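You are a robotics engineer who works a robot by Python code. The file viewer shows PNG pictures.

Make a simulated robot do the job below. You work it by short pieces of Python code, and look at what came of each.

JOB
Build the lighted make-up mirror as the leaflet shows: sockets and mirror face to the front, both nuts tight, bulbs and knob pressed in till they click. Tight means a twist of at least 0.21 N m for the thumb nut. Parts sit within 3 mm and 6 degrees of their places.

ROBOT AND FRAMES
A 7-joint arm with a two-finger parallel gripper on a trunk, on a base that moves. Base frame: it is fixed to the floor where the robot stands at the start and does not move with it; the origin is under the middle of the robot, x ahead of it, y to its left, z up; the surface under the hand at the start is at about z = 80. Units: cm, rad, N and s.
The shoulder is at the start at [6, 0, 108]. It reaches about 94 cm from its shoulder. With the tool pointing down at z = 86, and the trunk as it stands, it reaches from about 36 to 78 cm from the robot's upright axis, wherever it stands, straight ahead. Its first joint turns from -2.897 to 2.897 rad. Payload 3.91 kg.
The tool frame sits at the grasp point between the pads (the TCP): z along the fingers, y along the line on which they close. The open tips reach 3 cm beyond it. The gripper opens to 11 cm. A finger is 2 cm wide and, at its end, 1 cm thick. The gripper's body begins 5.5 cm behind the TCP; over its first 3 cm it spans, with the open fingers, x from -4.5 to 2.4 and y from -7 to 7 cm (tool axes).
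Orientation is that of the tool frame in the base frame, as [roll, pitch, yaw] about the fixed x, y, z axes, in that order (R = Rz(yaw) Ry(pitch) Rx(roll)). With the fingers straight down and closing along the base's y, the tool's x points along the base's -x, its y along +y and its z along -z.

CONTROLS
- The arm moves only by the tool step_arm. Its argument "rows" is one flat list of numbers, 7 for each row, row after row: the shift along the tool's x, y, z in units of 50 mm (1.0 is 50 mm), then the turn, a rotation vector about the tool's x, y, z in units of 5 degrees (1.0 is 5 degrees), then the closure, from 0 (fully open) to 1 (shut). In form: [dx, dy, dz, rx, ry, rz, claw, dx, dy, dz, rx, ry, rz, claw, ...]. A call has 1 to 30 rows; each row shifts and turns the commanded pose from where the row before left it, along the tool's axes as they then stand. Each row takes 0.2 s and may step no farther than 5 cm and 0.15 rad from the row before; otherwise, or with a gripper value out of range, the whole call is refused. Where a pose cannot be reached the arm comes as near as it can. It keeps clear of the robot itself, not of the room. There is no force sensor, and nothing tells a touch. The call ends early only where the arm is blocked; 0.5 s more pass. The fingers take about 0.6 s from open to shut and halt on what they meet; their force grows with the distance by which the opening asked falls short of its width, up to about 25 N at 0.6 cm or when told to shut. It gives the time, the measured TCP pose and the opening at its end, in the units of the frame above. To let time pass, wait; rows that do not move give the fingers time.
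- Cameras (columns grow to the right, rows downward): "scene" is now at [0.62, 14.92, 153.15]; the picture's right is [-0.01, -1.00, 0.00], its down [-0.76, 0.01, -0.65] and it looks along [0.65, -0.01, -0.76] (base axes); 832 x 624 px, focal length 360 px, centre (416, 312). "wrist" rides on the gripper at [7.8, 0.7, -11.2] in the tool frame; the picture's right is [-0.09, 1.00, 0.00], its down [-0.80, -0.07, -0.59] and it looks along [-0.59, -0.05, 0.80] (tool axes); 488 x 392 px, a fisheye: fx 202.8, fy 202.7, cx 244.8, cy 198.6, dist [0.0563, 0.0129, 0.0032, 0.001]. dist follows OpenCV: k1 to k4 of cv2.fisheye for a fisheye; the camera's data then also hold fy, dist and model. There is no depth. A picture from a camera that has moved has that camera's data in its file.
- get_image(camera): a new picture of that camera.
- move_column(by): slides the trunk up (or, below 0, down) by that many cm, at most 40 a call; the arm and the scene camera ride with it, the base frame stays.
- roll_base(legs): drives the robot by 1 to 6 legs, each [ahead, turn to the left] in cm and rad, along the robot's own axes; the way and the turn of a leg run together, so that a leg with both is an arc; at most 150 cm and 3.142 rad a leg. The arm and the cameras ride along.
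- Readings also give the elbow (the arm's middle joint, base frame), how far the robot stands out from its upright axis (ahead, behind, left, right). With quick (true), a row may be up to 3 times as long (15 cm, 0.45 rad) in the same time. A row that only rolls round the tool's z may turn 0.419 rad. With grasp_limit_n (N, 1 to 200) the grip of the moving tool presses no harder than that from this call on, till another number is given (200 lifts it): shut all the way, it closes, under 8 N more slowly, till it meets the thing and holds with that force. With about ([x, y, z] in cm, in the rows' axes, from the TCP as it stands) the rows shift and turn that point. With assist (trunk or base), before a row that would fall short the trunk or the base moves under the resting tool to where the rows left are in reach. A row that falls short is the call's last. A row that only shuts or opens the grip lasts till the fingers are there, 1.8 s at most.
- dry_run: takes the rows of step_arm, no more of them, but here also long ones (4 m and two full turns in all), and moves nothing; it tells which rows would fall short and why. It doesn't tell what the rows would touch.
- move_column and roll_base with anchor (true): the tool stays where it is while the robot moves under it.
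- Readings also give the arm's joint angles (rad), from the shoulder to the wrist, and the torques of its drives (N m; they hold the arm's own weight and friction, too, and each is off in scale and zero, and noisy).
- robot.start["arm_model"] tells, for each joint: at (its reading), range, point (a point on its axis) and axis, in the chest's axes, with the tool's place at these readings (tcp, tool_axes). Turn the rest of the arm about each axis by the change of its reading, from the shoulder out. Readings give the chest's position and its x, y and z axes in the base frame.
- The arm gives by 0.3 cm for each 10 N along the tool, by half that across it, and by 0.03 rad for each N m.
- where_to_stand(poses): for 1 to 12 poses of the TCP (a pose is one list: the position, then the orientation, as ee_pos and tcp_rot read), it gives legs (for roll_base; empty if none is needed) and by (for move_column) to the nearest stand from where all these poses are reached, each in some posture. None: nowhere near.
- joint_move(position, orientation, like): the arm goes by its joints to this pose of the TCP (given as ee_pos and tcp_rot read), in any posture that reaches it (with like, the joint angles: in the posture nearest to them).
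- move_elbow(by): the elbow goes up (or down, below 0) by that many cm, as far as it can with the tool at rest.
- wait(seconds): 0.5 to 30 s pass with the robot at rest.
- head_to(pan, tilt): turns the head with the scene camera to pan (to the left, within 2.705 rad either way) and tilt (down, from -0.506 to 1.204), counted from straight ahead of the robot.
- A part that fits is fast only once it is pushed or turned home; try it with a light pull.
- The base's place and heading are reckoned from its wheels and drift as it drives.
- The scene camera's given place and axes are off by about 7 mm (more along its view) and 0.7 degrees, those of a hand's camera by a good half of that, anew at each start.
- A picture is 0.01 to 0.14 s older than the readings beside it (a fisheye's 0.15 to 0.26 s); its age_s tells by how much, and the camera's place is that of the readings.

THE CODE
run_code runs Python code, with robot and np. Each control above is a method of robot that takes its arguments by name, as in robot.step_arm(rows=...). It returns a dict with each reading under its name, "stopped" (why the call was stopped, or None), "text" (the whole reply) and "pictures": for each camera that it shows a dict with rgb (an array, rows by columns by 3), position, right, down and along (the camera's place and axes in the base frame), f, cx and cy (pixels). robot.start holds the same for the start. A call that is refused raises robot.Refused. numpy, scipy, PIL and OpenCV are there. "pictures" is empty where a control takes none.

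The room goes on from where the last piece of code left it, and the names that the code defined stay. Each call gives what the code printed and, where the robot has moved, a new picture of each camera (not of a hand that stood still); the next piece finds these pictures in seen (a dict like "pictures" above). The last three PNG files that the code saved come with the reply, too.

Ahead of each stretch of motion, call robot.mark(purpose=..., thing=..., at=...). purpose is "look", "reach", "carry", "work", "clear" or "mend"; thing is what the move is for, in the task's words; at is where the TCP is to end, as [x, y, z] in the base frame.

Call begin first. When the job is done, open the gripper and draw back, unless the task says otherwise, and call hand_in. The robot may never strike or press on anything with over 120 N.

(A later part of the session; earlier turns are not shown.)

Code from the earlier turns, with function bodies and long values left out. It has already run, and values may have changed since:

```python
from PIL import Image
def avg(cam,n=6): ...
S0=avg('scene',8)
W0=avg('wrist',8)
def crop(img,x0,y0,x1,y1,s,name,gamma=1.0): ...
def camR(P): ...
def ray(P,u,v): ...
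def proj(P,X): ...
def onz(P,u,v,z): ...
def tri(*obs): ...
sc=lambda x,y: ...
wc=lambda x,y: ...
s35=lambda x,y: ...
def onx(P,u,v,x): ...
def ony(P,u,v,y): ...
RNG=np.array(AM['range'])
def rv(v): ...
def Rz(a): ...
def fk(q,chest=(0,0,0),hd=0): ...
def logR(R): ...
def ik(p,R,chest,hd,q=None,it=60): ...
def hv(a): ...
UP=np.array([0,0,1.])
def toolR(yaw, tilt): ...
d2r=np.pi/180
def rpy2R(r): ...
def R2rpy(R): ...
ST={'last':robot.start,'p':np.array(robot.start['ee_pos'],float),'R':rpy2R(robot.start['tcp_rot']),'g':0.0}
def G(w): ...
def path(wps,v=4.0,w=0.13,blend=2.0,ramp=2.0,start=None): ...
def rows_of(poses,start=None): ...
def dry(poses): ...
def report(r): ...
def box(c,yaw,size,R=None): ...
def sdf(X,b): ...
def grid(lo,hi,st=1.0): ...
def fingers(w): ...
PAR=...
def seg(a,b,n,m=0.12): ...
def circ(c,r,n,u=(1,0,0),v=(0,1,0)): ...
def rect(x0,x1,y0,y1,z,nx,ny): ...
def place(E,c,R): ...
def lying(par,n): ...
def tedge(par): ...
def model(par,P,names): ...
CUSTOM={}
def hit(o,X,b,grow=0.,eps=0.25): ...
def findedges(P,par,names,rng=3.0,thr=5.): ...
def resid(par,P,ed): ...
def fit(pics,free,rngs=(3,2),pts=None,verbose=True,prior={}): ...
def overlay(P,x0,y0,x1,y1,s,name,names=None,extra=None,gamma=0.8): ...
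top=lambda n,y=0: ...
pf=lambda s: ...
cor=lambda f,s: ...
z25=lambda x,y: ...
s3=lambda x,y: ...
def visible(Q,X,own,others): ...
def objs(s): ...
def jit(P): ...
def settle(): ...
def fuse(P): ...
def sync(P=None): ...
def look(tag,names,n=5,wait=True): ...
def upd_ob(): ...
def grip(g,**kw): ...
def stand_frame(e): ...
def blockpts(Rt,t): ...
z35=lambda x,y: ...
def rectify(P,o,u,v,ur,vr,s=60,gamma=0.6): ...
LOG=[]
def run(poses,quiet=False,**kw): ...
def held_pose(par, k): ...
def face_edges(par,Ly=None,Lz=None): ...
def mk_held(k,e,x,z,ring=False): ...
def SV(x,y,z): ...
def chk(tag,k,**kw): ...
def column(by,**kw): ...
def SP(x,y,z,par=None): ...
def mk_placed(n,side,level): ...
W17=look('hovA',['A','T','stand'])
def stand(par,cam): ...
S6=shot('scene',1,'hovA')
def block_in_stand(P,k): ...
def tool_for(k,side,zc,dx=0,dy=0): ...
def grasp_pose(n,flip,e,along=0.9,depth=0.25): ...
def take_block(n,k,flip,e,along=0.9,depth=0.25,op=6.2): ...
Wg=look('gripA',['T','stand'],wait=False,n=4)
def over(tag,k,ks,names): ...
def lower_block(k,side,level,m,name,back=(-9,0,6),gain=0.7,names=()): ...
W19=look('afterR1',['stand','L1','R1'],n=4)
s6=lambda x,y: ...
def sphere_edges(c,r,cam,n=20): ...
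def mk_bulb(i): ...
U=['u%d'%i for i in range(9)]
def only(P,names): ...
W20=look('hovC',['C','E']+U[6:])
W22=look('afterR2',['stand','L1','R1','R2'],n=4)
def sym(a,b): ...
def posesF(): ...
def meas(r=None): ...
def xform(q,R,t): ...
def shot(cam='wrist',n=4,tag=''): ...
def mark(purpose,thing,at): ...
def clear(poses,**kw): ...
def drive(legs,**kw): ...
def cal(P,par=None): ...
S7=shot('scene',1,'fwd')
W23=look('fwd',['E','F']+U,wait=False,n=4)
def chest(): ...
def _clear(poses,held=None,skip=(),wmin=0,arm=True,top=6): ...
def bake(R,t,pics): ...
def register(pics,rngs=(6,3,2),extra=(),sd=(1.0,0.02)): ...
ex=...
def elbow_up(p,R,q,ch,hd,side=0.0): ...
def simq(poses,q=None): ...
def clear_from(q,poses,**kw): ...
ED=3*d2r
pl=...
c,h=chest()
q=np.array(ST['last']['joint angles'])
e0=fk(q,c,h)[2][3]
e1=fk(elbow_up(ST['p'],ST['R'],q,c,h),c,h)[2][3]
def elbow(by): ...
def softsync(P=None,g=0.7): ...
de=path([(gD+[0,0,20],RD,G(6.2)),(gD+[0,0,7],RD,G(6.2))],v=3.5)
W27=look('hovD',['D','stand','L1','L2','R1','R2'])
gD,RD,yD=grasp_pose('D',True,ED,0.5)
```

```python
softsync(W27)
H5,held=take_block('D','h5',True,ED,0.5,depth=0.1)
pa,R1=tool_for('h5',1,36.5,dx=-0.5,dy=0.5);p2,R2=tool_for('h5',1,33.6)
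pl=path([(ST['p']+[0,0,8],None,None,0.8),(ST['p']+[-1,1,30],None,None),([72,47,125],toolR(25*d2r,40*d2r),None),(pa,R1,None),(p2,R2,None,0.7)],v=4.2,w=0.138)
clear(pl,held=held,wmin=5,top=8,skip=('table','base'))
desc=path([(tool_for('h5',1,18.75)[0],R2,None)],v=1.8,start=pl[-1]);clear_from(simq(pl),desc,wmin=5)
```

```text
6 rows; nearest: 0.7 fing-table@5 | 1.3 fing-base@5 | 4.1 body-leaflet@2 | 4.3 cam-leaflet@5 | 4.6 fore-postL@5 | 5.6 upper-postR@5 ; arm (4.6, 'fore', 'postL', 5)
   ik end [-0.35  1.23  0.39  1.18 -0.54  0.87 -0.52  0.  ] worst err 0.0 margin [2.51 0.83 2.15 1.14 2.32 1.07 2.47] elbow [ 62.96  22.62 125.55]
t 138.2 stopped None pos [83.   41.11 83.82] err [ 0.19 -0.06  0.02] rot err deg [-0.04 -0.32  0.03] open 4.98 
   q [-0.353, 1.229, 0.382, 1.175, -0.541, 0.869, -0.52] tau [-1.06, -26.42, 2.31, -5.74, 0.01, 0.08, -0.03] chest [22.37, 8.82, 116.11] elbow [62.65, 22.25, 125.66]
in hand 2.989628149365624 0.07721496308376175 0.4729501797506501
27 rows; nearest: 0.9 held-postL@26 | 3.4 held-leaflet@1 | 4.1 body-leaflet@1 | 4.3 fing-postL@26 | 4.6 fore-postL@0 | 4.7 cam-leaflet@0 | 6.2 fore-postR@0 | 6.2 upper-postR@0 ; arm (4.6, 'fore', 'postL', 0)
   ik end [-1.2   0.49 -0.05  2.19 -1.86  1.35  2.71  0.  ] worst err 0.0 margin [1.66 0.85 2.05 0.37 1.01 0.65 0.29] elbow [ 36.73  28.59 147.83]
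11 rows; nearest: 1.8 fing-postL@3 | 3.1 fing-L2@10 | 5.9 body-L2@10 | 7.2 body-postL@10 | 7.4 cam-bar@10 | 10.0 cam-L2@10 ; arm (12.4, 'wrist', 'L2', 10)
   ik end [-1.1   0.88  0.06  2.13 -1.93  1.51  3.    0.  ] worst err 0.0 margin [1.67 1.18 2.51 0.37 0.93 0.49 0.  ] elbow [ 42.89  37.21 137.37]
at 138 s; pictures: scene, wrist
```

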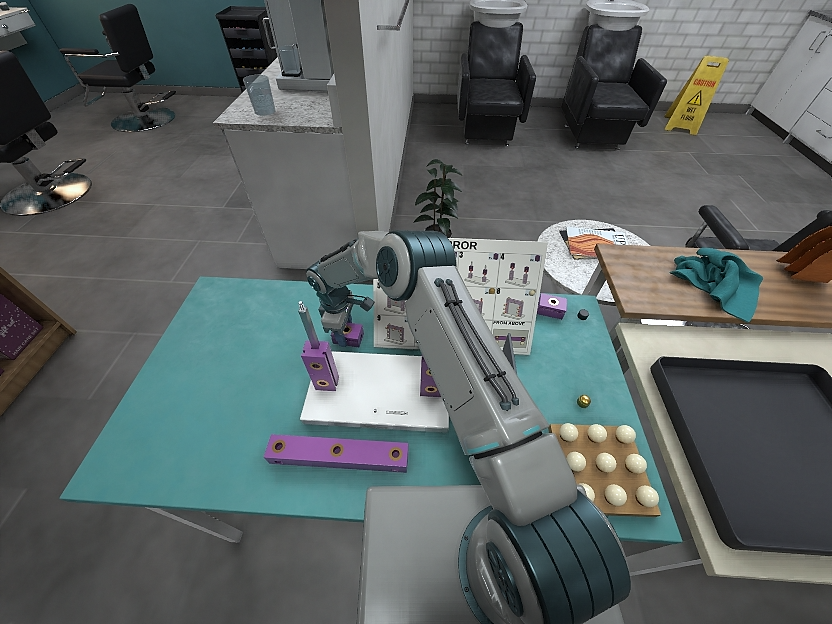

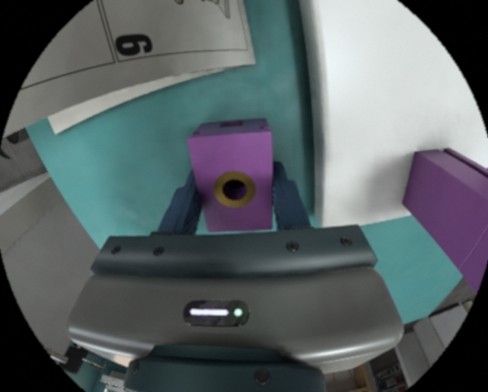

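```python
mark('carry','socket block',p2);run(pl)
W28,m,a=over('overL3','h5',H5,['stand'])
overlay(W28,120,0,340,240,3,'a.png',extra=ex)
desc=path([(tool_for('h5',1,18.75)[0],ST['R'],None)],v=1.8);clear(desc,wmin=5);dry(desc)
```

```text
t 144.0 stopped None pos [ 65.66  43.74 117.11] err [ 0.17 -0.12  0.11] rot err deg [-0.06 -0.25  0.19] open 4.98 
   q [-1.145, 0.489, 0.007, 2.197, -1.871, 1.375, 2.705] tau [-0.32, -16.67, -0.85, -4.96, -0.48, 1.12, -0.1] chest [22.32, 8.76, 115.86] elbow [37.23, 27.62, 147.93]
j40x=0.01(0.03) j40y=0.02(0.02) j40z=-0.00(0.03) j40rx=0.00(0.07) j40ry=-0.00(0.07) j40rz=0.02(0.06) h5a=2.94(0.17) h5x=0.01(0.04) h5y=-0.03(0.01) h5z=0.52(0.02) h5rx=-0.00(0.23) h5rz=0.09(0.19)
res [(40, 53, 0.34)]
overL3 mouth [ 0.28 12.58 29.91] rot [-0.01 -0.04  0.18] tcp err [ 0.2  -0.03  0.11]
11 rows; nearest: 1.8 fing-postL@3 | 3.1 fing-L2@10 | 6.0 body-L2@10 | 7.2 body-postL@6 | 7.5 cam-bar@10 | 10.0 cam-L2@6 ; arm (12.4, 'wrist', 'L2', 10)
   ik end [-1.12  0.87  0.04  2.13 -1.92  1.5   3.    0.  ] worst err 0.0 margin [1.71 1.19 2.53 0.37 0.94 0.51 0.  ] elbow [ 42.27  37.23 137.39]
every row is in reach
at 145 s; pictures: scene, wrist, a.png
```

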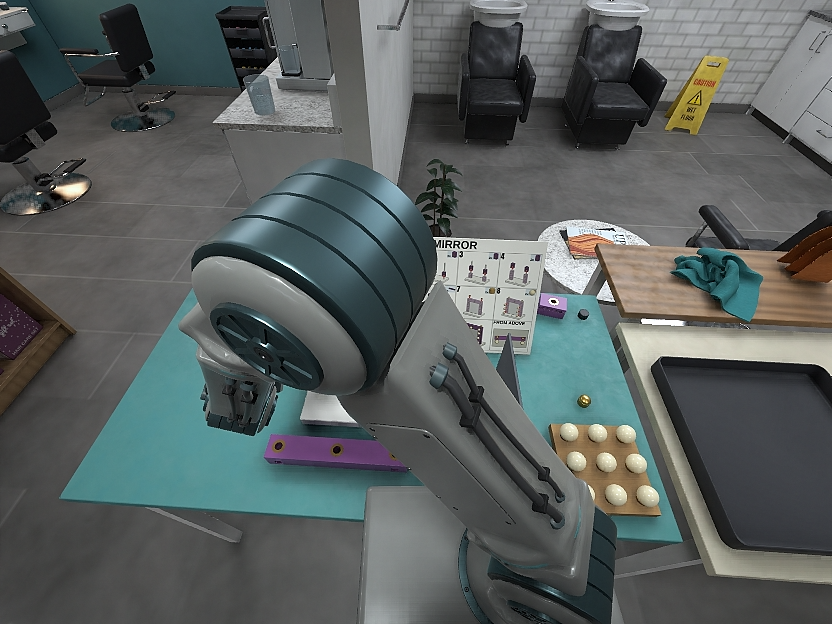

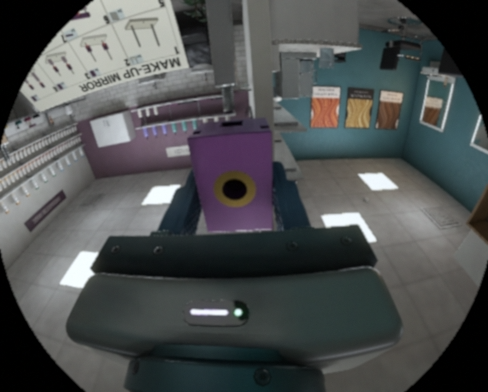

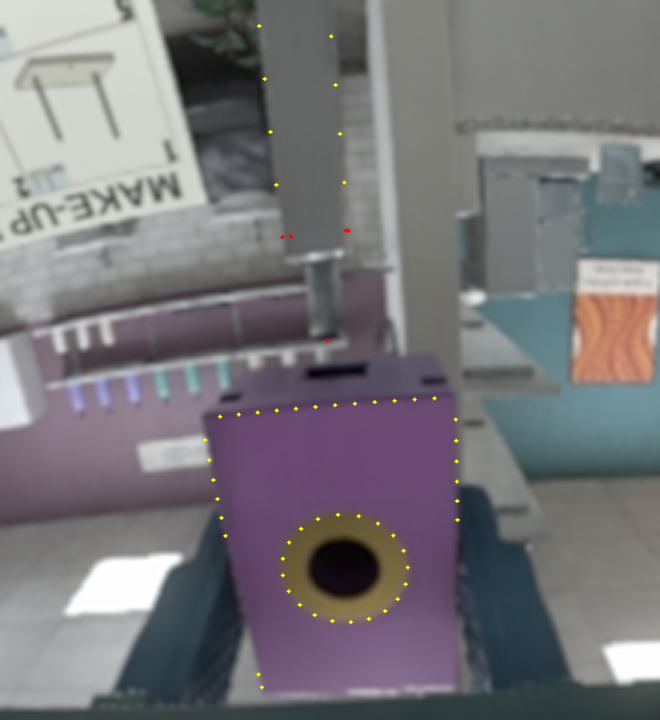

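```python
Q=cal(W28);Rb,o=held_pose(PAR,'h5');R=Q['R']@Rb;c=Q['p']+Q['R']@o
Image.fromarray(rectify(W28,c+R@[0,0,-3.75],R[:,1],R[:,0],(-3.5,3.5),(-1,5),110,0.6)).save('b.png')
lower_block('h5',1,3,m,'L3',gain=0.8)
back=path([(ST['p']+SV(-4.5,0,0.5),None,None),(ST['p']+SV(-7,0,9),toolR(PAR['sa'],70*d2r),None)],v=3);clear(back);run(back)
W29=look('afterL3',['stand','L1','L2','L3','R1','R2'],n=4);W29['tops']=['L3','R2']
fit([W29],objs(['L3'])+jit(W29),rngs=(3,2),verbose=2)
EF=20*d2r;gF,RF,yF=grasp_pose('F',False,EF,0.5)
pl=path([([62,36,121],toolR(-5*d2r,50*d2r),None),([74,5,122],toolR(-50*d2r,10*d2r),None),(gF+[-4,-3,28],RF,G(6.4)),(gF+[0,0,14],RF,G(6.3)),(gF+[0,0,7],RF,G(6.3))],v=4.4,w=0.14)
clear(pl+[(gF+[0,0,3],RF,G(6.2)),(gF,RF,G(6.2))],top=7,skip=('F','table'))
```

```text
in: mouth [ 0.06 12.48 25.57] rot [-0.08 -0.19  0.15] err [ 0.19 -0.1   0.09] slip [0.02, -0.0]
10 rows; nearest: 1.8 fing-postL@0 | 3.1 fing-L2@9 | 6.2 body-L2@9 | 7.4 body-postL@9 | 7.4 cam-bar@9 | 10.2 cam-L2@9 ; arm (12.6, 'wrist', 'L2', 9)
   ik end [-1.12  0.87  0.04  2.13 -1.92  1.5   3.    0.  ] worst err 0.0 margin [1.71 1.19 2.52 0.37 0.95 0.51 0.  ] elbow [ 42.31  37.22 137.39]
t 149.5 stopped None pos [ 65.5   43.67 102.49] err [ 0.24 -0.18  0.31] rot err deg [-0.   -0.08  0.14] open 4.98 
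   q [-1.119, 0.869, 0.04, 2.138, -1.925, 1.501, 3.005] tau [-0.59, -18.59, -0.7, -1.9, -0.09, 0.83, 0.03] chest [22.44, 8.8, 116.05] elbow [42.26, 36.7, 137.1]
7 rows; nearest: 1.0 fing-L3@1 | 2.8 fing-postL@0 | 3.3 fing-L2@0 | 6.2 body-L3@0 | 6.9 body-L2@0 | 7.5 cam-bar@0 ; arm (12.6, 'wrist', 'L3', 0)
   ik end [-1.07  0.48  0.27  2.25 -1.64  1.29  2.67  0.  ] worst err 0.0 margin [1.73 1.18 2.29 0.32 0.95 0.45 0.  ] elbow [ 37.93  27.41 148.15]
t 151.8 stopped None pos [ 58.26  44.28 111.1 ] err [-0.03 -0.1  -0.08] rot err deg [ 0.04 -0.13 -0.1 ] open 7.0 
   q [-1.101, 0.469, 0.229, 2.253, -1.641, 1.269, 2.679] tau [0.04, -15.38, 0.0, -5.12, -0.33, 0.98, -0.03] chest [22.44, 8.81, 116.05] elbow [37.0, 27.23, 148.11]
L3x=0.01(0.04) L3y=-0.02(0.04) L3a=0.30(0.83) j42x=-0.00(0.02) j42y=0.00(0.02) j42z=0.00(0.02) j42rx=-0.04(0.05) j42ry=0.03(0.05) j42rz=0.03(0.04)
res [(42, 122, 0.22)]
28 rows; nearest: 2.0 cam-leafback@27 | 2.5 cam-leaflet@25 | 5.0 fing-postL@1 | 5.3 upper-mirror@27 | 5.4 body-knob@27 | 6.1 fing-postR@6 | 6.3 fing-L3@0 ; arm (5.3, 'upper', 'mirror', 27)
   ik end [ 0.39  1.45 -0.36  0.67  0.76  1.2   1.08  0.  ] worst err 0.0 margin [1.78 0.6  2.11 0.27 1.24 0.53 0.36] elbow [ 63.39  -6.99 116.97]
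at 152 s; pictures: scene, wrist, b.png
```

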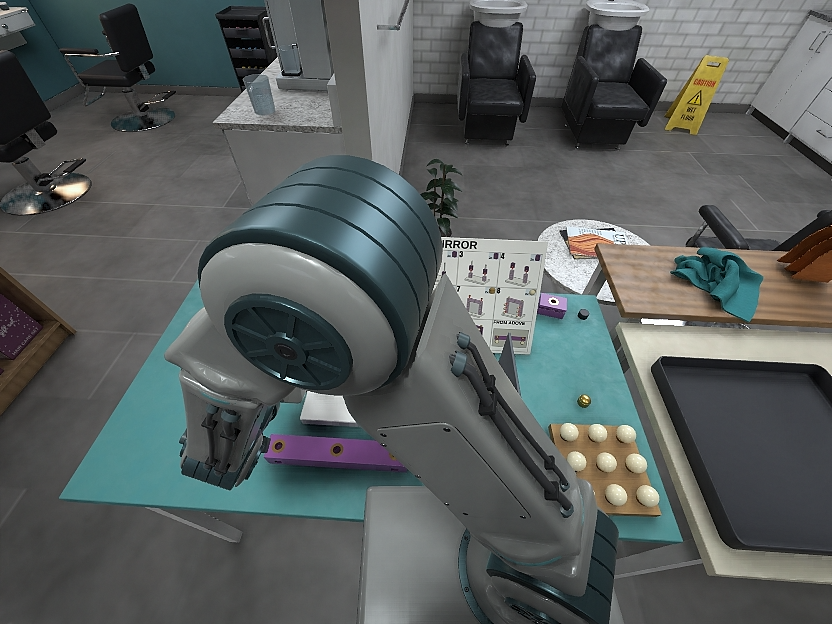

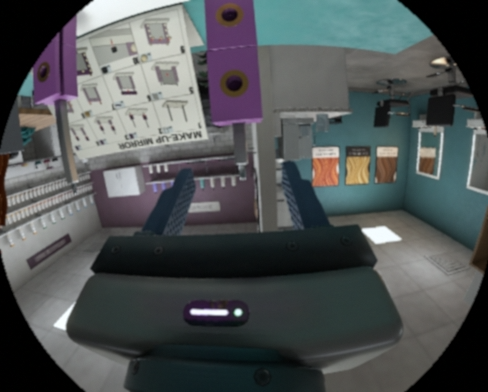

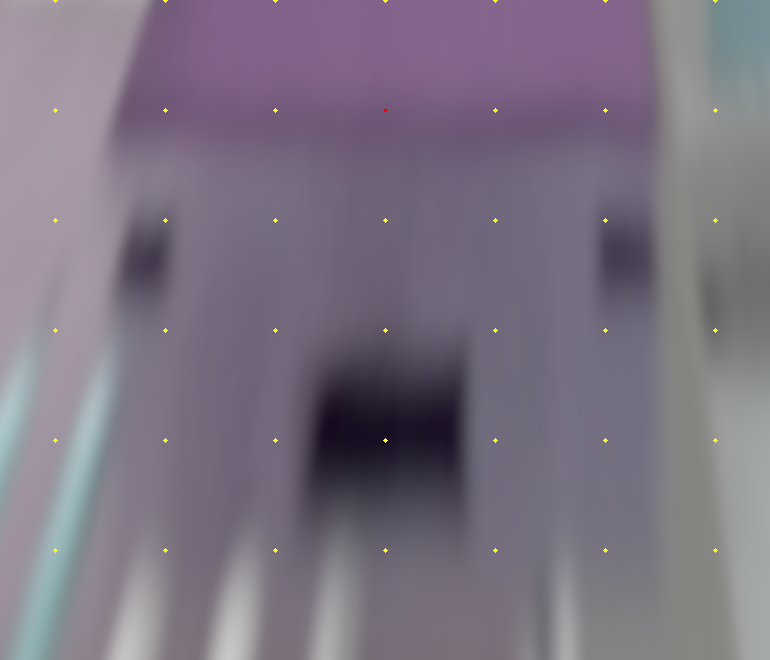

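```python
EF=23*d2r;gF,RF,yF=grasp_pose('F',False,EF,0.6)
pl=path([([61,36,122],toolR(-5*d2r,50*d2r),None),([74,5,123],toolR(-50*d2r,10*d2r),None),(gF+[-4,-4,28],RF,G(6.4)),(gF+[0,-1.5,15],RF,G(6.3)),(gF+[0,0,7],RF,G(6.3))],v=4.4,w=0.14)
clear(pl+[(gF+[0,0,3],RF,G(6.2)),(gF,RF,G(6.2))],top=7,skip=('F','table'))
mark('reach','socket block',gF);run(pl)
W30=look('hovF',['F'])
fit([W30],objs('F')+jit(W30),rngs=(3,2));print(W30['p']-ST['p'])
overlay(W30,40,0,460,250,2.2,'a.png')
```

```text
28 rows; nearest: 2.9 cam-leafback@27 | 3.2 cam-leaflet@25 | 5.0 body-knob@27 | 5.0 upper-mirror@27 | 5.4 fing-postL@1 | 6.2 fing-knob@27 | 6.5 fing-L3@0 ; arm (5.0, 'upper', 'mirror', 27)
   ik end [ 0.4   1.48 -0.37  0.63  0.82  1.25  1.06  0.  ] worst err 0.0 margin [1.78 0.58 2.08 0.27 1.25 0.47 0.37] elbow [ 63.11  -7.61 116.11]
t 158.0 stopped None pos [ 92.63 -18.6   90.79] err [ 0.47 -0.03  0.14] rot err deg [-0.1  -0.06  0.25] open 6.44 
   q [0.4, 1.339, -0.337, 0.71, 0.756, 1.295, 1.086] tau [-0.65, -28.69, -1.82, -7.02, 0.52, 0.17, -0.08] chest [22.44, 8.77, 116.05] elbow [62.43, -7.63, 120.97]
Fx=92.45(0.04) Fy=-18.04(0.04) Fa=-17.77(0.50)
res [(43, 44, 0.18)]
[0.44 0.02 0.18]
at 159 s; pictures: scene, wrist, a.png
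```

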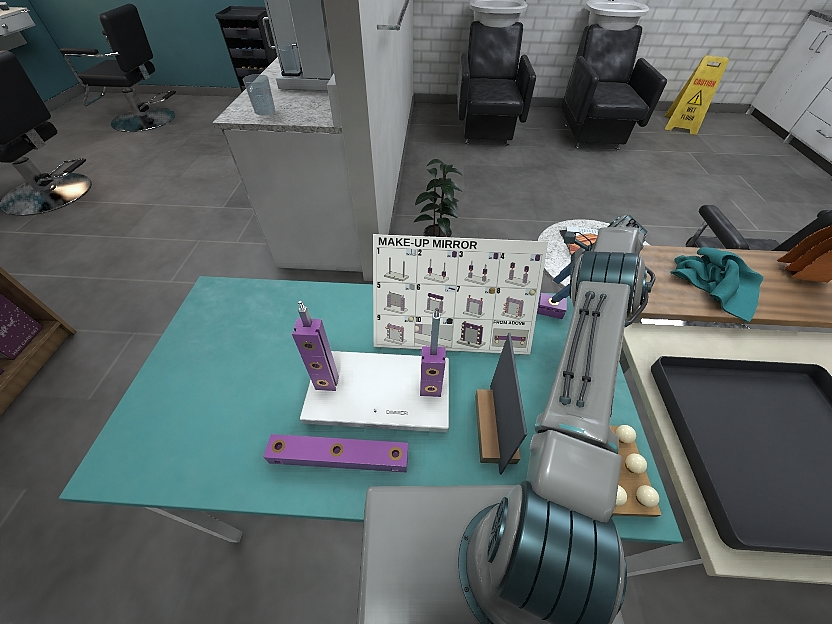

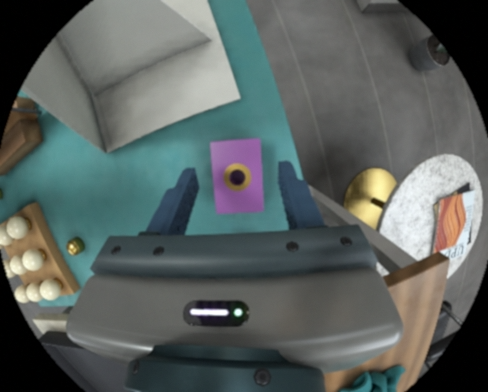

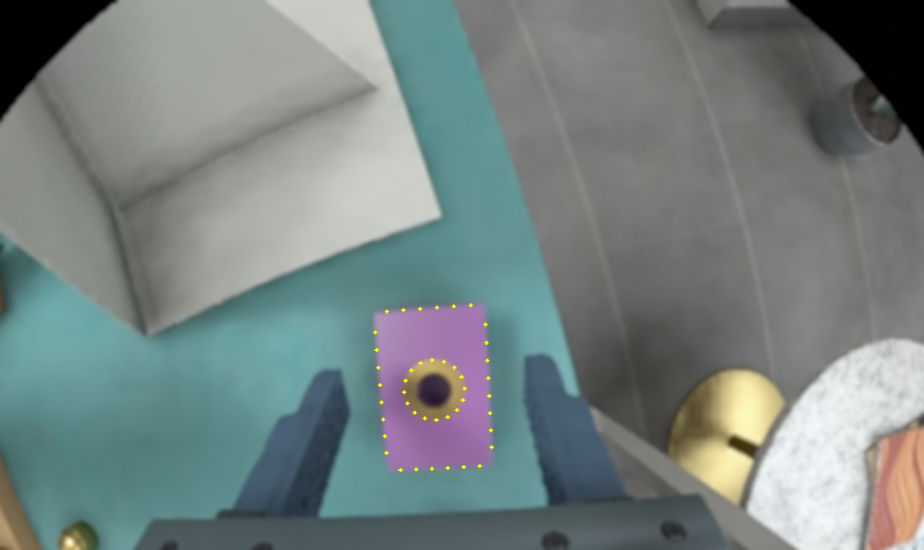

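```python
softsync(W30,0.6)
H6,held=take_block('F','h6',False,EF,0.6,depth=0.2)
p2,R2=tool_for('h6',-1,33.6)
pl=path([(ST['p']+[0,0,7],None,None,0.8),(ST['p']+[-3,-3,20],None,None),([82,-12,117],toolR(-55*d2r,20*d2r),None),([79,10,121],R2,None)],v=4.2,w=0.138)
clear(pl,held=held,wmin=5,top=6,skip=('table',))
mark('carry','socket block',p2);run(pl)
drive([[-18.3,0.0]])
S9=shot('scene',1,'mid');W31=look('mid',['stand','h6'],wait=False,n=4)
```

```text
6 rows; nearest: 0.5 fing-table@5 | 3.0 cam-leafback@5 | 3.3 cam-leaflet@0 | 5.0 body-knob@5 | 5.0 upper-mirror@5 | 6.2 fing-knob@5 ; arm (5.0, 'upper', 'mirror', 5)
   ik end [ 0.42  1.48 -0.32  0.63  0.77  1.24  1.08  0.  ] worst err 0.0 margin [2.45 0.58 2.23 0.59 2.09 0.73 1.92] elbow [ 62.95  -7.99 116.14]
t 161.1 stopped None pos [ 92.45 -18.55  83.58] err [ 0.19  0.07 -0.12] rot err deg [-0.16 -0.04 -0.02] open 4.98 
   q [0.421, 1.484, -0.318, 0.604, 0.761, 1.243, 1.093] tau [0.07, -28.03, -1.99, -7.05, 0.44, 0.32, -0.04] chest [22.44, 8.77, 116.05] elbow [62.78, -8.53, 115.73]
in hand 22.93050836318226 0.31721496308375663 0.4798208818358126
25 rows; nearest: 3.0 cam-leafback@0 | 3.4 cam-leaflet@2 | 3.6 held-knob@0 | 4.6 held-leafback@1 | 4.6 held-leaflet@10 | 5.4 upper-mirror@0 ; arm (5.4, 'upper', 'mirror', 0)
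   ik end [-1.4   0.46 -1.52  2.38 -0.42 -0.53  0.78  0.  ] worst err 0.0 margin [1.46 0.61 1.05 0.18 2.1  0.62 1.92] elbow [ 35.39  24.83 150.11]
t 166.6 stopped None pos [ 79.14   9.96 120.94] err [ 0.14 -0.04 -0.06] rot err deg [ 0.33 -0.22  0.13] open 4.98 
   q [-1.372, 0.363, -1.447, 2.382, -0.291, -0.503, 0.597] tau [0.46, -6.66, -3.79, -6.78, 0.33, -0.99, 0.0] chest [22.44, 8.82, 116.06] elbow [35.08, 21.57, 151.14]
clock: 168.6
ee_pos: [60.52, 9.76, 120.77]
tcp_rot: [3.123, 1.171, 3.041]
opening: 4.98
joint angles: [-1.37, 0.361, -1.445, 2.382, -0.291, -0.503, 0.597]
joint torques: [0.15, -6.65, -3.84, -7.25, 0.33, -0.99, -0.04]
elbow: [16.72, 21.69, 151.1]
trunk travel left (down, up): [-60.5, 0.5]
robot x, y, heading: [4.07, 9.06, -0.014]
stands out: [59.8, 25.7, 25.8, 25.8]
chest position: [4.01, 9.16, 116.0]
chest axes: [[0.9999, -0.0159, -0.0003], [0.0159, 0.9999, -0.0001], [0.0003, 0.0001, 1.0]]
head pan, tilt: [-0.01, 0.866]
t 169.1 stopped None pos [ 60.7   10.12 120.83] err [ 0.17 -0.   -0.11] rot err deg [ 0.44 -0.23  0.24] open 4.98 
   q [-1.37, 0.361, -1.445, 2.382, -0.291, -0.503, 0.597] tau [-0.41, -6.4, -3.84, -7.22, 0.35, -0.98, -0.04] chest [3.97, 9.16, 116.0] elbow [16.72, 21.69, 151.1]
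at 169 s; pictures: scene, wrist
```

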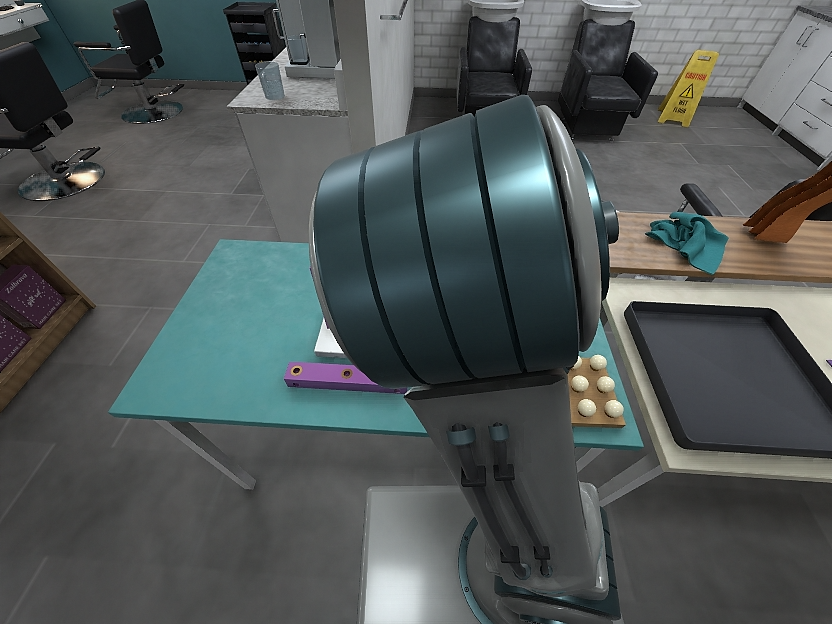

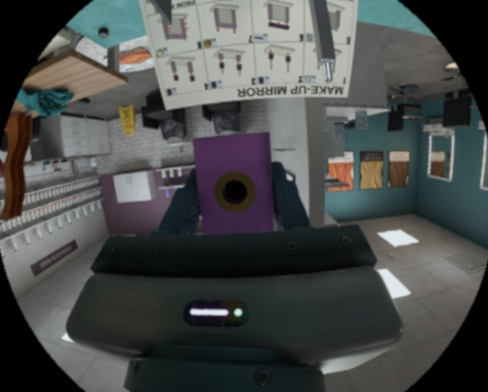

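```python
pa,R1=tool_for('h6',-1,35.5,dx=-0.5,dy=-1);p2,R2=tool_for('h6',-1,33.7)
pl=path([(pa,R1,None),(p2,R2,None,0.7)],v=3.5);clear(pl,held=held,wmin=5)
run(pl)
W32=look('overR3',['stand','h6'],n=5);S10=shot('scene',1,'overR3')
S9['names']=['T','u0','u1','u2','u4','u5','u8'];S10['names']=['T','stand','L1','L2','L3','R1','R2']+U
register([S9,S10,W31,W32],rngs=(4,3,2),extra=H6,sd=(0.4,0.006))
m,a=block_in_stand(W32,'h6');print(m,a,W32['p']-ST['p'])
Image.fromarray(np.hstack([overlay(W31,290,0,360,110,6,None,extra=ex),overlay(W32,195,30,275,140,6,None,extra=ex)])).save('a.png')
desc=path([(tool_for('h6',-1,18.75)[0],ST['R'],None)],v=1.8);clear(desc,wmin=5)
```

```text
6 rows; nearest: 1.0 held-postR@5 | 3.6 fing-postR@5 | 9.2 body-postR@5 | 13.7 cam-mirror@0 | 14.0 cam-postR@5 | 14.1 held-mirror@0 ; arm (15.6, 'wrist', 'postR', 5)
   ik end [-1.35  0.62 -1.26  2.27 -0.1  -0.46  0.71  0.  ] worst err 0.0 margin [1.48 1.44 1.13 0.19 2.59 1.51 2.29] elbow [ 18.9   30.61 146.34]
t 171.0 stopped None pos [ 63.79  19.   117.16] err [-0.03  0.17  0.06] rot err deg [ 0.36 -0.17 -0.11] open 4.98 
   q [-1.346, 0.606, -1.25, 2.272, -0.084, -0.464, 0.689] tau [-0.29, -12.05, -6.07, -5.91, 0.33, -0.92, -0.09] chest [3.98, 9.16, 116.0] elbow [18.87, 30.3, 146.35]
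fx=-0.07(0.08) fy=-0.02(0.03) fa=0.09(0.12) fz=-0.00(0.03) h6a=22.93(0.17) h6x=0.27(0.03) h6y=-0.03(0.01) h6z=0.38(0.01) h6rx=-0.04(0.22) h6rz=0.01(0.18)
numpy/_core/fromnumeric.py:3860: RuntimeWarning: Mean of empty slice.
  return _methods._mean(a, axis=axis, dtype=dtype,
numpy/_core/_methods.py:144: RuntimeWarning: invalid value encountered in scalar divide
  ret = ret.dtype.type(ret / rcount)
res [(44, 0, nan), (47, 170, 0.15), (45, 54, 0.13), (46, 58, 0.13)]
[  0.02 -12.28  30.14] [ 0.47 -0.13  0.08] [0.05 0.21 0.09]
11 rows; nearest: 1.8 fing-postR@10 | 2.0 fing-R2@10 | 5.0 body-postR@7 | 7.0 body-R2@10 | 8.0 body-mirror@9 | 9.5 fing-R1@10 ; arm (10.5, 'wrist', 'mirror', 10)
   ik end [-1.14  1.   -0.96  2.29  0.11 -0.79  0.83  0.  ] worst err 0.0 margin [1.52 1.06 1.32 0.26 2.75 1.22 2.18] elbow [ 26.98  37.64 134.8 ]
at 172 s; pictures: scene, wrist, a.png
```

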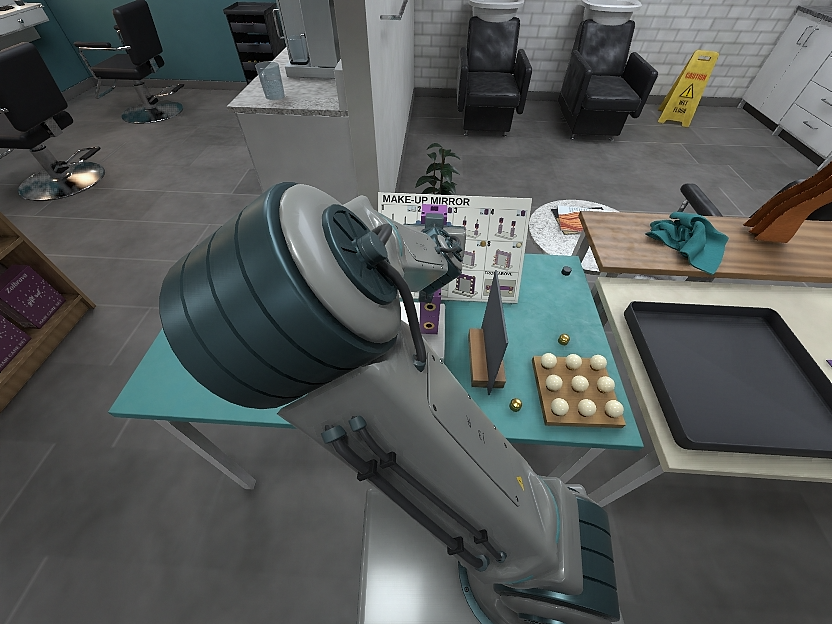

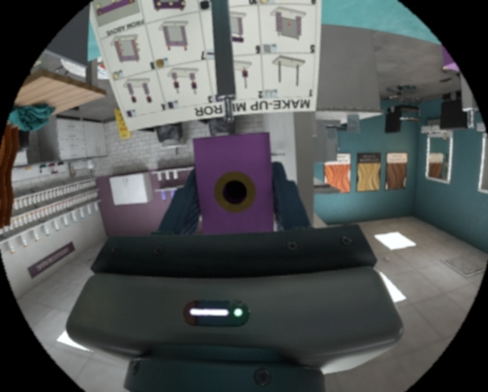

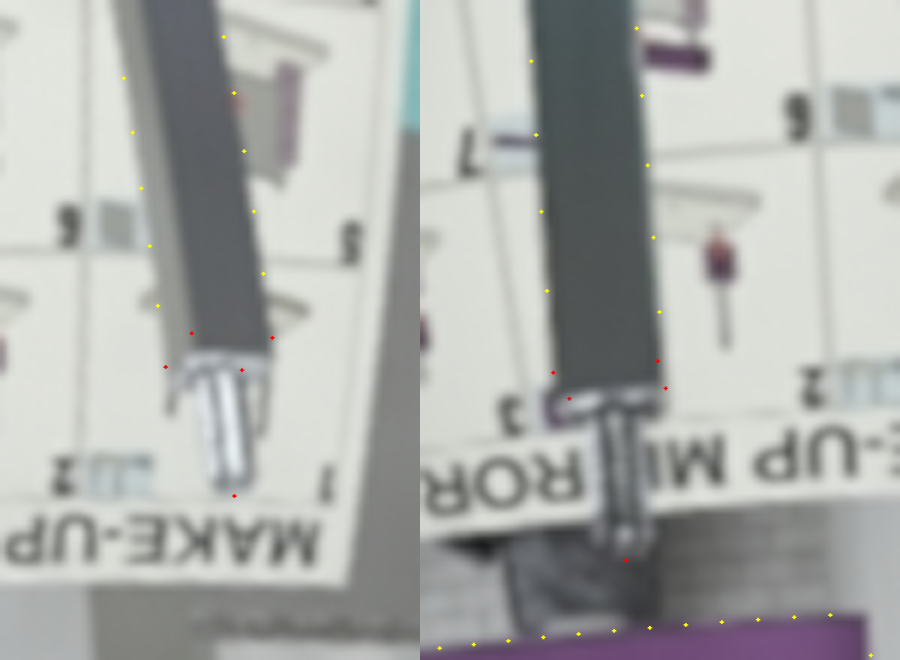

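```python
ST['R']=rv(SV(0.35*d2r,-0.15*d2r,0))@ST['R'];ST['p']=ST['p']+np.array([0.03,0.15,0])
p2,R2=tool_for('h6',-1,33.7)
run(path([(p2+SV(0,-0.05,-0.3),R2,None)],v=1,blend=1),quiet=True)
lower_block('h6',-1,3,np.array([0,-12.54,29.75]),'R3')
back=path([(ST['p']+SV(-4.5,0,1.5),None,None),(ST['p']+SV(-7,0,9),toolR(PAR['sa'],45*d2r),None)],v=3);clear(back);run(back)
W33=look('afterR3',['stand','L1','L2','L3','R1','R2','R3'],n=5);W33['tops']=['L3','R3']
fit([W33],objs(['R3'])+jit(W33),rngs=(3,2),verbose=2)
overlay(W33,20,0,480,250,2.8,'a.png')
```

```text
in: mouth [  0.04 -12.48  25.54] rot [-0.09 -0.04  0.08] err [0.06 0.12 0.04] slip [-0.0, 0.0]
10 rows; nearest: 1.7 fing-postR@0 | 2.0 fing-R2@9 | 5.0 body-postR@5 | 7.0 body-R2@9 | 8.0 body-mirror@9 | 9.5 fing-R1@9 ; arm (10.5, 'wrist', 'mirror', 9)
   ik end [-1.15  1.01 -0.97  2.29  0.1  -0.79  0.84  0.  ] worst err 0.0 margin [1.6  1.05 1.41 0.26 2.76 1.22 2.16] elbow [ 26.87  37.86 134.54]
t 177.2 stopped None pos [ 63.79  18.86 102.23] err [0.02 0.1  0.21] rot err deg [-0.01 -0.2   0.02] open 4.98 
   q [-1.15, 1.007, -0.977, 2.295, 0.106, -0.787, 0.84] tau [-1.4, -17.05, -5.96, -3.48, 0.05, -0.99, -0.07] chest [3.96, 9.13, 116.03] elbow [26.76, 37.97, 134.42]
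7 rows; nearest: 0.9 fing-R3@0 | 2.4 fing-R2@0 | 2.7 fing-postR@0 | 4.7 body-R3@0 | 5.7 body-postR@0 | 7.7 body-R2@0 ; arm (10.6, 'wrist', 'mirror', 0)
   ik end [-1.31  0.4  -1.1   2.34 -0.27 -0.13  0.74  0.  ] worst err 0.0 margin [1.55 1.06 1.46 0.14 2.59 1.21 2.16] elbow [ 17.7   23.74 150.45]
t 179.8 stopped None pos [ 56.98  19.25 111.03] err [ 0.2  -0.04  0.01] rot err deg [0.19 0.07 0.04] open 7.0 
   q [-1.299, 0.391, -1.089, 2.342, -0.286, -0.134, 0.745] tau [-0.55, -9.21, -3.85, -5.98, 0.19, -0.61, 0.02] chest [3.97, 9.16, 116.02] elbow [18.0, 23.52, 150.49]
R3x=0.00(0.04) R3y=0.04(0.04) R3a=-0.49(0.82) j49x=-0.01(0.02) j49y=0.01(0.02) j49z=0.03(0.02) j49rx=-0.04(0.04) j49ry=0.01(0.04) j49rz=0.08(0.04)
res [(49, 268, 0.23)]
at 180 s; pictures: scene, wrist, a.png
```

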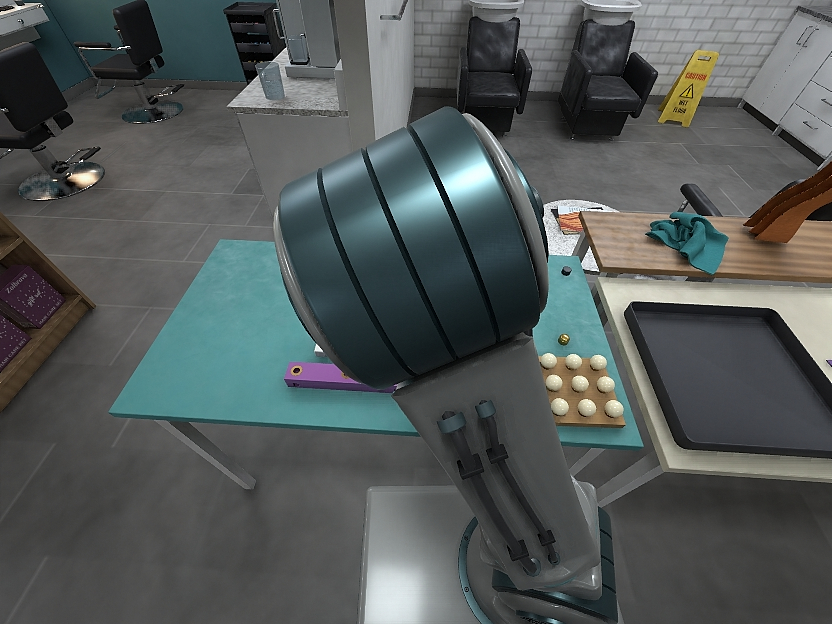

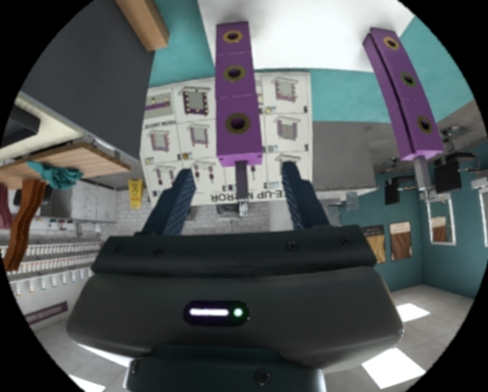

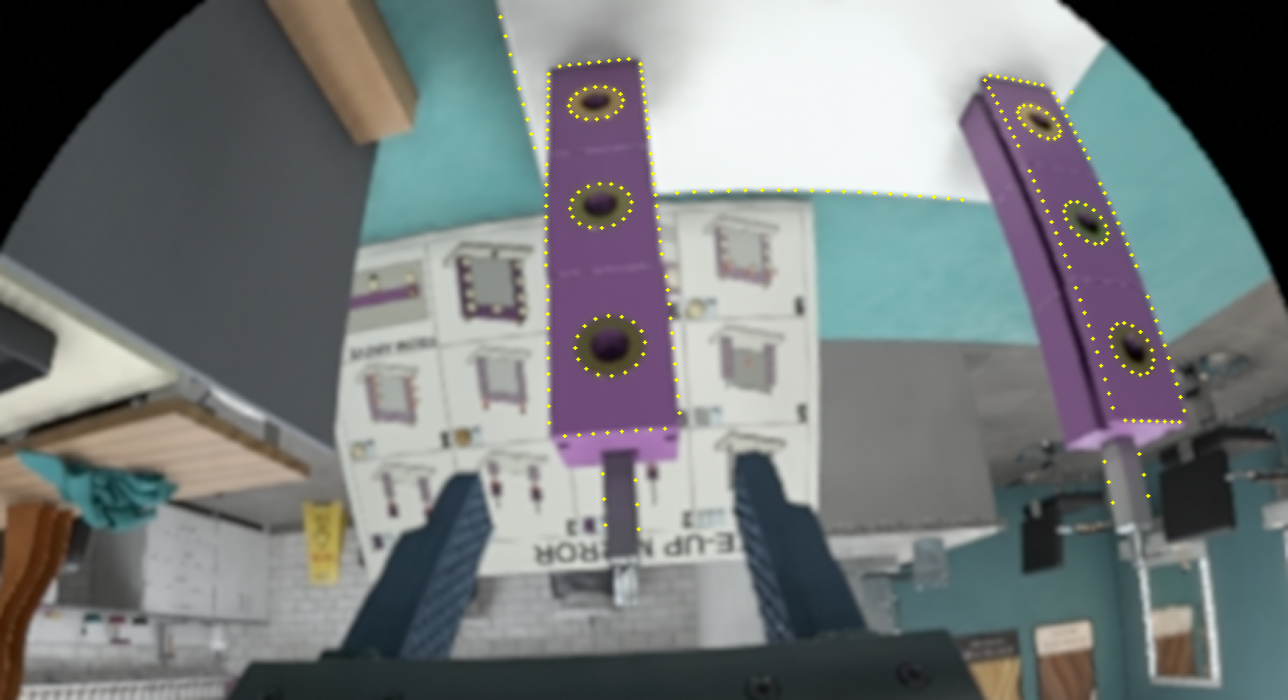

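```python
PAR.update(mx=56.85,my=3.95,mz=91.75,ma=-3.2*d2r,mrx=0.,mry=0.,mW=21.1,mH=22.4,mT=0.5)
def box_sil(c,R,h,cam,n=20,m=0.05):
    cl=R.T@(cam-c);E=[]
    for ax in range(3):
        if h[ax]<1: continue
        a,b=[i for i in range(3) if i!=ax]
        for sa_ in(-1,1):
            for sb_ in(-1,1):
                fa=sa_*cl[a]>h[a];fb=sb_*cl[b]>h[b];p=np.zeros(3);p[a]=sa_*h[a];p[b]=sb_*h[b];d=np.zeros(3);d[ax]=h[ax]
                X,T=seg(p-d,p+d,n,m);E.append((X if fa!=fb else X*0.3,T))
    return (*place(E,c,R),[(c,R,np.array(h))])
def mirror_R(par): return Rz(par['ma'])@rv([par['mrx'],par['mry'],0])
CUSTOM['M']=lambda par,P:box_sil(np.array([par['mx'],par['my'],par['mz']]),mirror_R(par),np.array([par['mW'],par['mT'],par['mH']])/2,np.array(P['position']))
def onlyM(P):
    Q=only(P,['M']);Q['occ']=[box([56.95,3.95,81.45],-3.4*d2r,[16,8,3])];return Q
MP=[onlyM(P) for P in (S0,S6,S7,S10,W0,W17,W19,W20,W22,W23,W33,Wg)]
fit(MP,['mx','my','mz','ma','mrx','mry','mW','mH','mT'],rngs=(4,3,2),prior={'mT':(0.5,0.1)})
print('bottom',PAR['mz']-PAR['mH']/2,'top',PAR['mz']+PAR['mH']/2)
Image.fromarray(np.vstack([np.hstack([overlay(MP[0],440,225,480,375,3,None),overlay(MP[1],435,245,475,395,3,None),overlay(MP[4],260,120,310,270,3,None),overlay(MP[5],240,0,440,150,3,None)])])).save('a.png')
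Rs=Rz(PAR['sa']);hf=PAR['hole']
ims=[rectify(W33,SP(-hf,12.54-2.5,17),Rs[:,0],-UP,(-1,5),(-6.5,0),70),rectify(W19,SP(-hf,12.54-2.5,2),Rs[:,0],-UP,(-1,5),(-6.5,0),70),rectify(S7,SP(-hf,-12.54,15),Rs[:,0],Rs[:,1],(-1,5),(-3.25,3.25),70)]
Image.fromarray(np.hstack(ims)).save('b.png')
```

```text
mx=56.68(0.01) my=4.00(0.01) mz=92.00(0.05) ma=-3.23(0.06) mrx=0.17(0.07) mry=0.15(0.10) mW=20.88(0.02) mH=21.88(0.11) mT=0.52(0.02)
res [(0, 62, 0.15), (23, 62, 0.15), (32, 62, 0.1), (47, 24, 0.12), (1, 33, 0.14), (22, 18, 0.21), (27, 14, 0.27), (28, 20, 0.37), (31, 38, 0.09), (33, 48, 0.25), (49, 33, 0.16), (24, 12, 0.17)]
bottom 81.06504692890121 top 102.94407682380805
at 180 s; pictures: a.png, b.png
```

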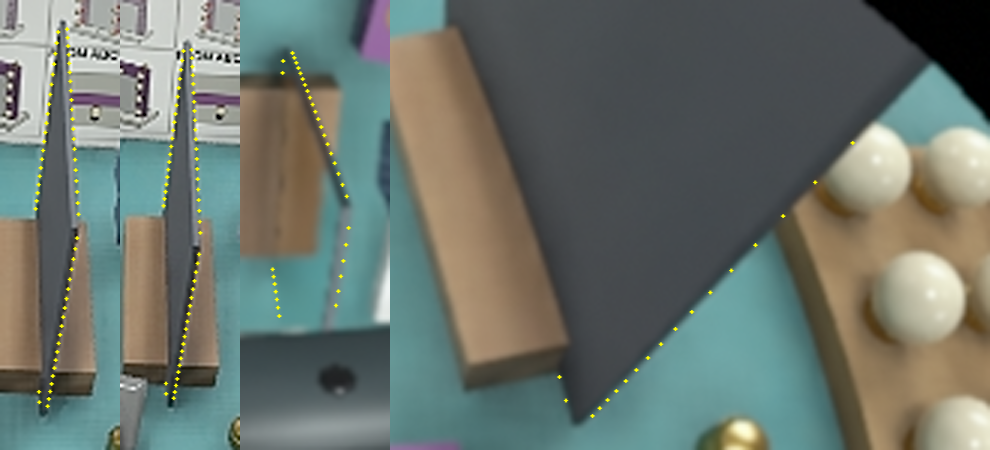

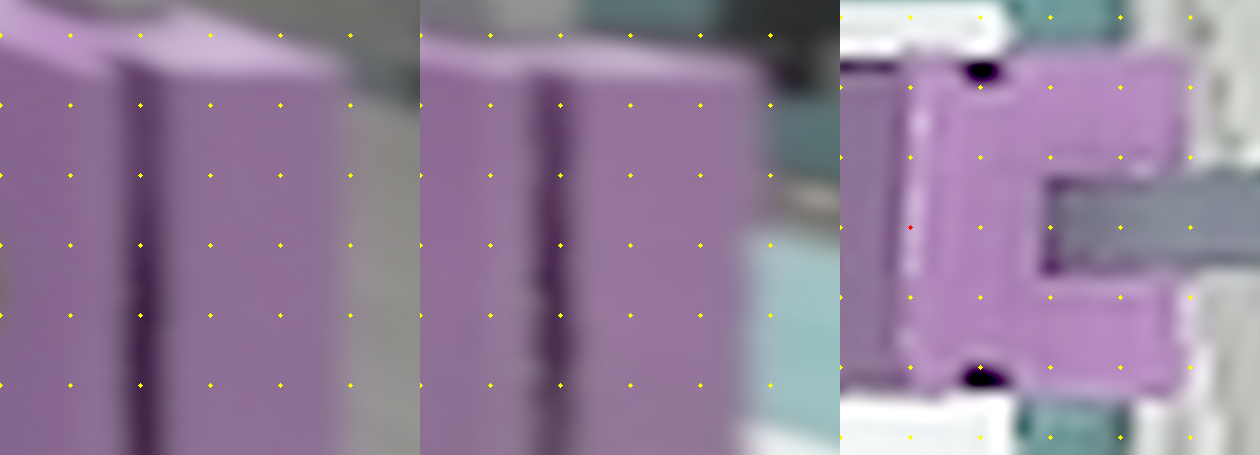

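```python
RM=mirror_R(PAR)@toolR(0,0);cM=np.array([PAR['mx'],PAR['my'],PAR['mz']]);gM=cM+mirror_R(PAR)@[0,0,PAR['mH']/2-1.5]
pl=path([([56,12,114],toolR(PAR['sa'],20*d2r),G(5)),(gM+[0,0,9],RM,G(3.0)),(gM+[0,0,6],RM,G(3.0))],v=3.5);clear(pl+[(gM,RM,G(3))])
mark('reach','mirror',gM);run(pl)
W34=look('hovM',['M']+U,n=5);W34['occ']=[box([56.95,3.95,81.45],-3.4*d2r,[16,8,3])]
S11=shot('scene',1,'hovM');S11['names']=['M','T','stand','L1','L2','L3','R1','R2','R3'];S11['occ']=W34['occ']
fit([W34],jit(W34),rngs=(3,2),verbose=2);print(W34['p']-ST['p'],logR(W34['R']@ST['R'].T)/d2r)
overlay(W34,150,0,330,250,4,'a.png')
```

```text
10 rows; nearest: 1.2 fing-mirror@9 | 3.9 body-mirror@9 | 5.9 fing-R3@0 | 6.1 body-R3@9 | 6.1 fing-postR@1 | 8.0 cam-mirror@9 ; arm (10.1, 'wrist', 'mirror', 9)
   ik end [-0.07  0.53 -0.22  1.95  0.18  0.68 -0.21  0.  ] worst err 0.0 margin [1.6  1.53 1.51 0.24 2.49 1.16 2.26] elbow [ 32.61   9.64 146.92]
t 182.6 stopped None pos [ 56.94   4.1  107.2 ] err [ 0.24  0.12 -0.24] rot err deg [0.22 0.24 0.08] open 3.0 
   q [-0.169, 0.443, -0.337, 1.901, 0.199, 0.838, -0.225] tau [-0.86, -16.38, -1.9, -6.16, 0.01, -0.03, 0.02] chest [3.97, 9.15, 115.98] elbow [29.68, 11.08, 148.63]
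j50x=0.00(0.03) j50y=-0.05(0.02) j50z=0.04(0.03) j50rx=-0.08(0.04) j50ry=-0.01(0.04) j50rz=0.04(0.05)
res [(50, 237, 0.18)]
[ 0.23  0.2  -0.16] [0.15 0.17 0.06]
at 183 s; pictures: scene, wrist, a.png
```

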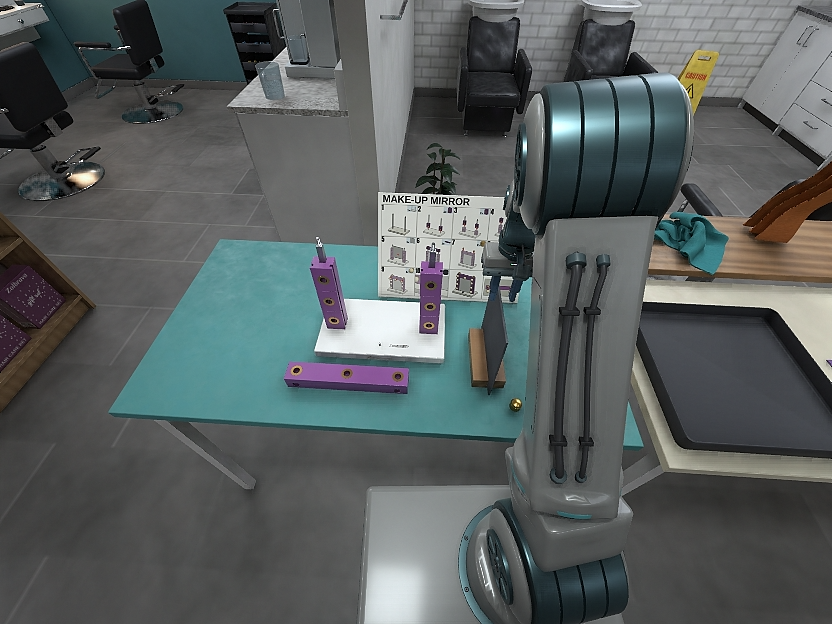

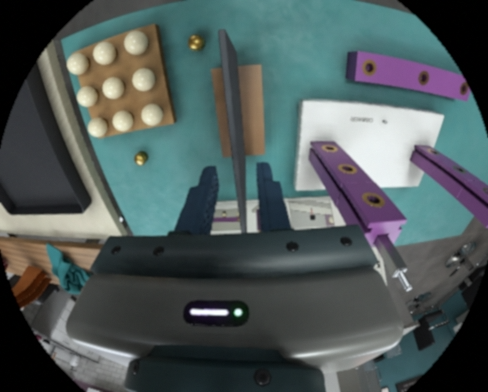

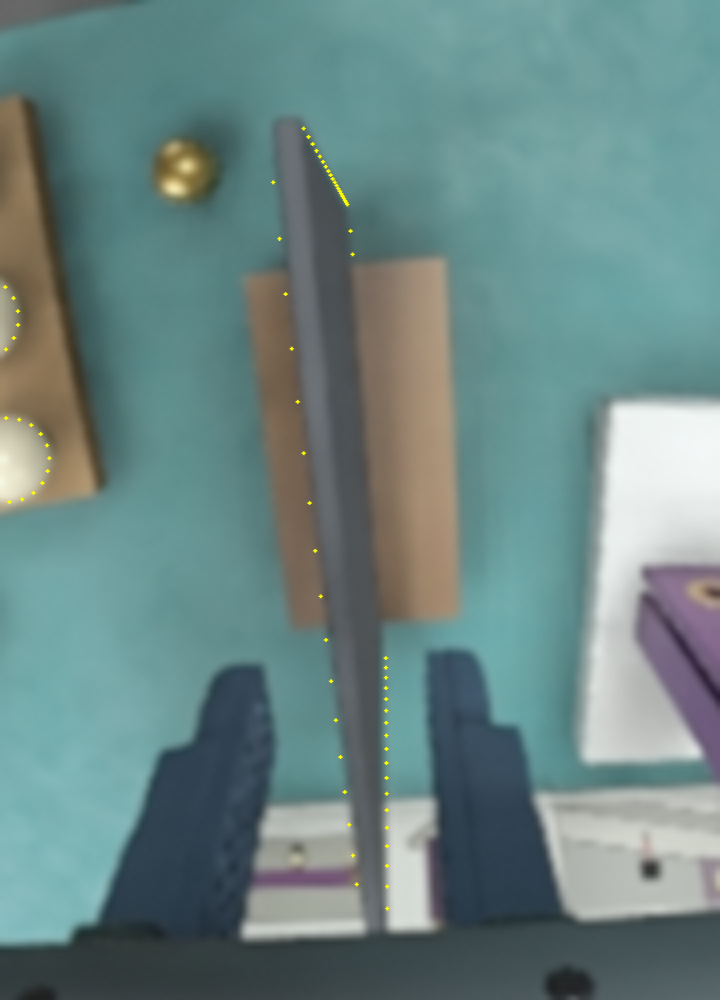

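```python
W34['names']=['M','stand','T','R1','R2','R3','L1','L2']+U;W34['tops']=['R3'];S11['tops']=['R3','L3']
register([S10,S11,W31,W32,W33,W34],rngs=(2,2),sd=(0.2,0.003))
MP=[onlyM(P) for P in (S0,S6,S7,S10,S11,W0,W17,W19,W20,W22,W23,W33,W34,Wg)]
PAR['mT']=0.42
fit(MP,['mx','my','mz','ma','mrx','mry','mW','mH','mT'],rngs=(3,2),prior={'mT':(0.42,0.1),'mry':(0,0.001)})
print('bottom',PAR['mz']-PAR['mH']/2,'top',PAR['mz']+PAR['mH']/2)
softsync(cal(W34),0.8)
RM=mirror_R(PAR)@toolR(0,0);cM=np.array([PAR['mx'],PAR['my'],PAR['mz']]);gM=cM+mirror_R(PAR)@[0,0,PAR['mH']/2-1.5]
run(path([(gM,RM,G(1.6))],v=1.8))
r=grip(1.0)
W35=look('gripM',['M','stand','T','R1','R2','R3']+U,n=5);W35['occ']=W34['occ']
fit([W35],jit(W35),rngs=(3,2),verbose=2)
Q=cal(W35);print('mirror centre in tool',Q['R'].T@(cM-Q['p']),logR(Q['R'].T@RM)/d2r)
overlay(W35,170,0,310,250,4,'a.png')
```

```text
fx=0.02(0.03) fy=-0.02(0.02) fa=0.10(0.04) fz=0.06(0.02)
res [(47, 171, 0.14), (51, 431, 0.13), (45, 54, 0.12), (46, 58, 0.14), (49, 268, 0.21), (50, 522, 0.21)]
mx=56.68(0.01) my=3.99(0.01) mz=91.97(0.05) ma=-3.20(0.05) mrx=0.07(0.06) mry=0.01(0.05) mW=20.89(0.02) mH=22.00(0.10) mT=0.50(0.02)
res [(0, 62, 0.19), (23, 62, 0.16), (32, 62, 0.14), (47, 25, 0.14), (51, 0, nan), (1, 33, 0.11), (22, 19, 0.17), (27, 14, 0.21), (28, 20, 0.45), (31, 38, 0.12), (33, 48, 0.26), (49, 33, 0.23), (50, 58, 0.22), (24, 12, 0.18)]
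bottom 80.96585824674062 top 102.96780176284273
t 184.6 stopped None pos [ 56.67   3.93 101.45] err [-0.01 -0.05 -0.02] rot err deg [-0.34 -0.05  0.15] open 1.6 
   q [-0.141, 0.536, -0.304, 1.958, 0.239, 0.681, -0.26] tau [-0.31, -17.56, -1.88, -5.77, 0.05, 0.04, -0.06] chest [3.98, 9.14, 115.98] elbow [32.63, 10.6, 146.78]
t 185.3 stopped None pos [ 56.67   3.96 101.47] err [-0.01 -0.02  0.  ] rot err deg [-0.05 -0.12  0.15] open 0.47 
   q [-0.138, 0.534, -0.3, 1.958, 0.241, 0.681, -0.264] tau [-0.06, -17.93, -1.79, -5.65, 0.11, 0.13, -0.01] chest [3.97, 9.15, 115.98] elbow [32.24, 10.57, 146.83]
j52x=-0.03(0.02) j52y=-0.01(0.01) j52z=0.04(0.01) j52rx=-0.06(0.02) j52ry=0.06(0.04) j52rz=-0.10(0.02)
res [(52, 402, 0.25)]
mirror centre in tool [-0.    0.04  9.56] [-0.11  0.11 -0.02]
at 186 s; pictures: scene, wrist, a.png
```

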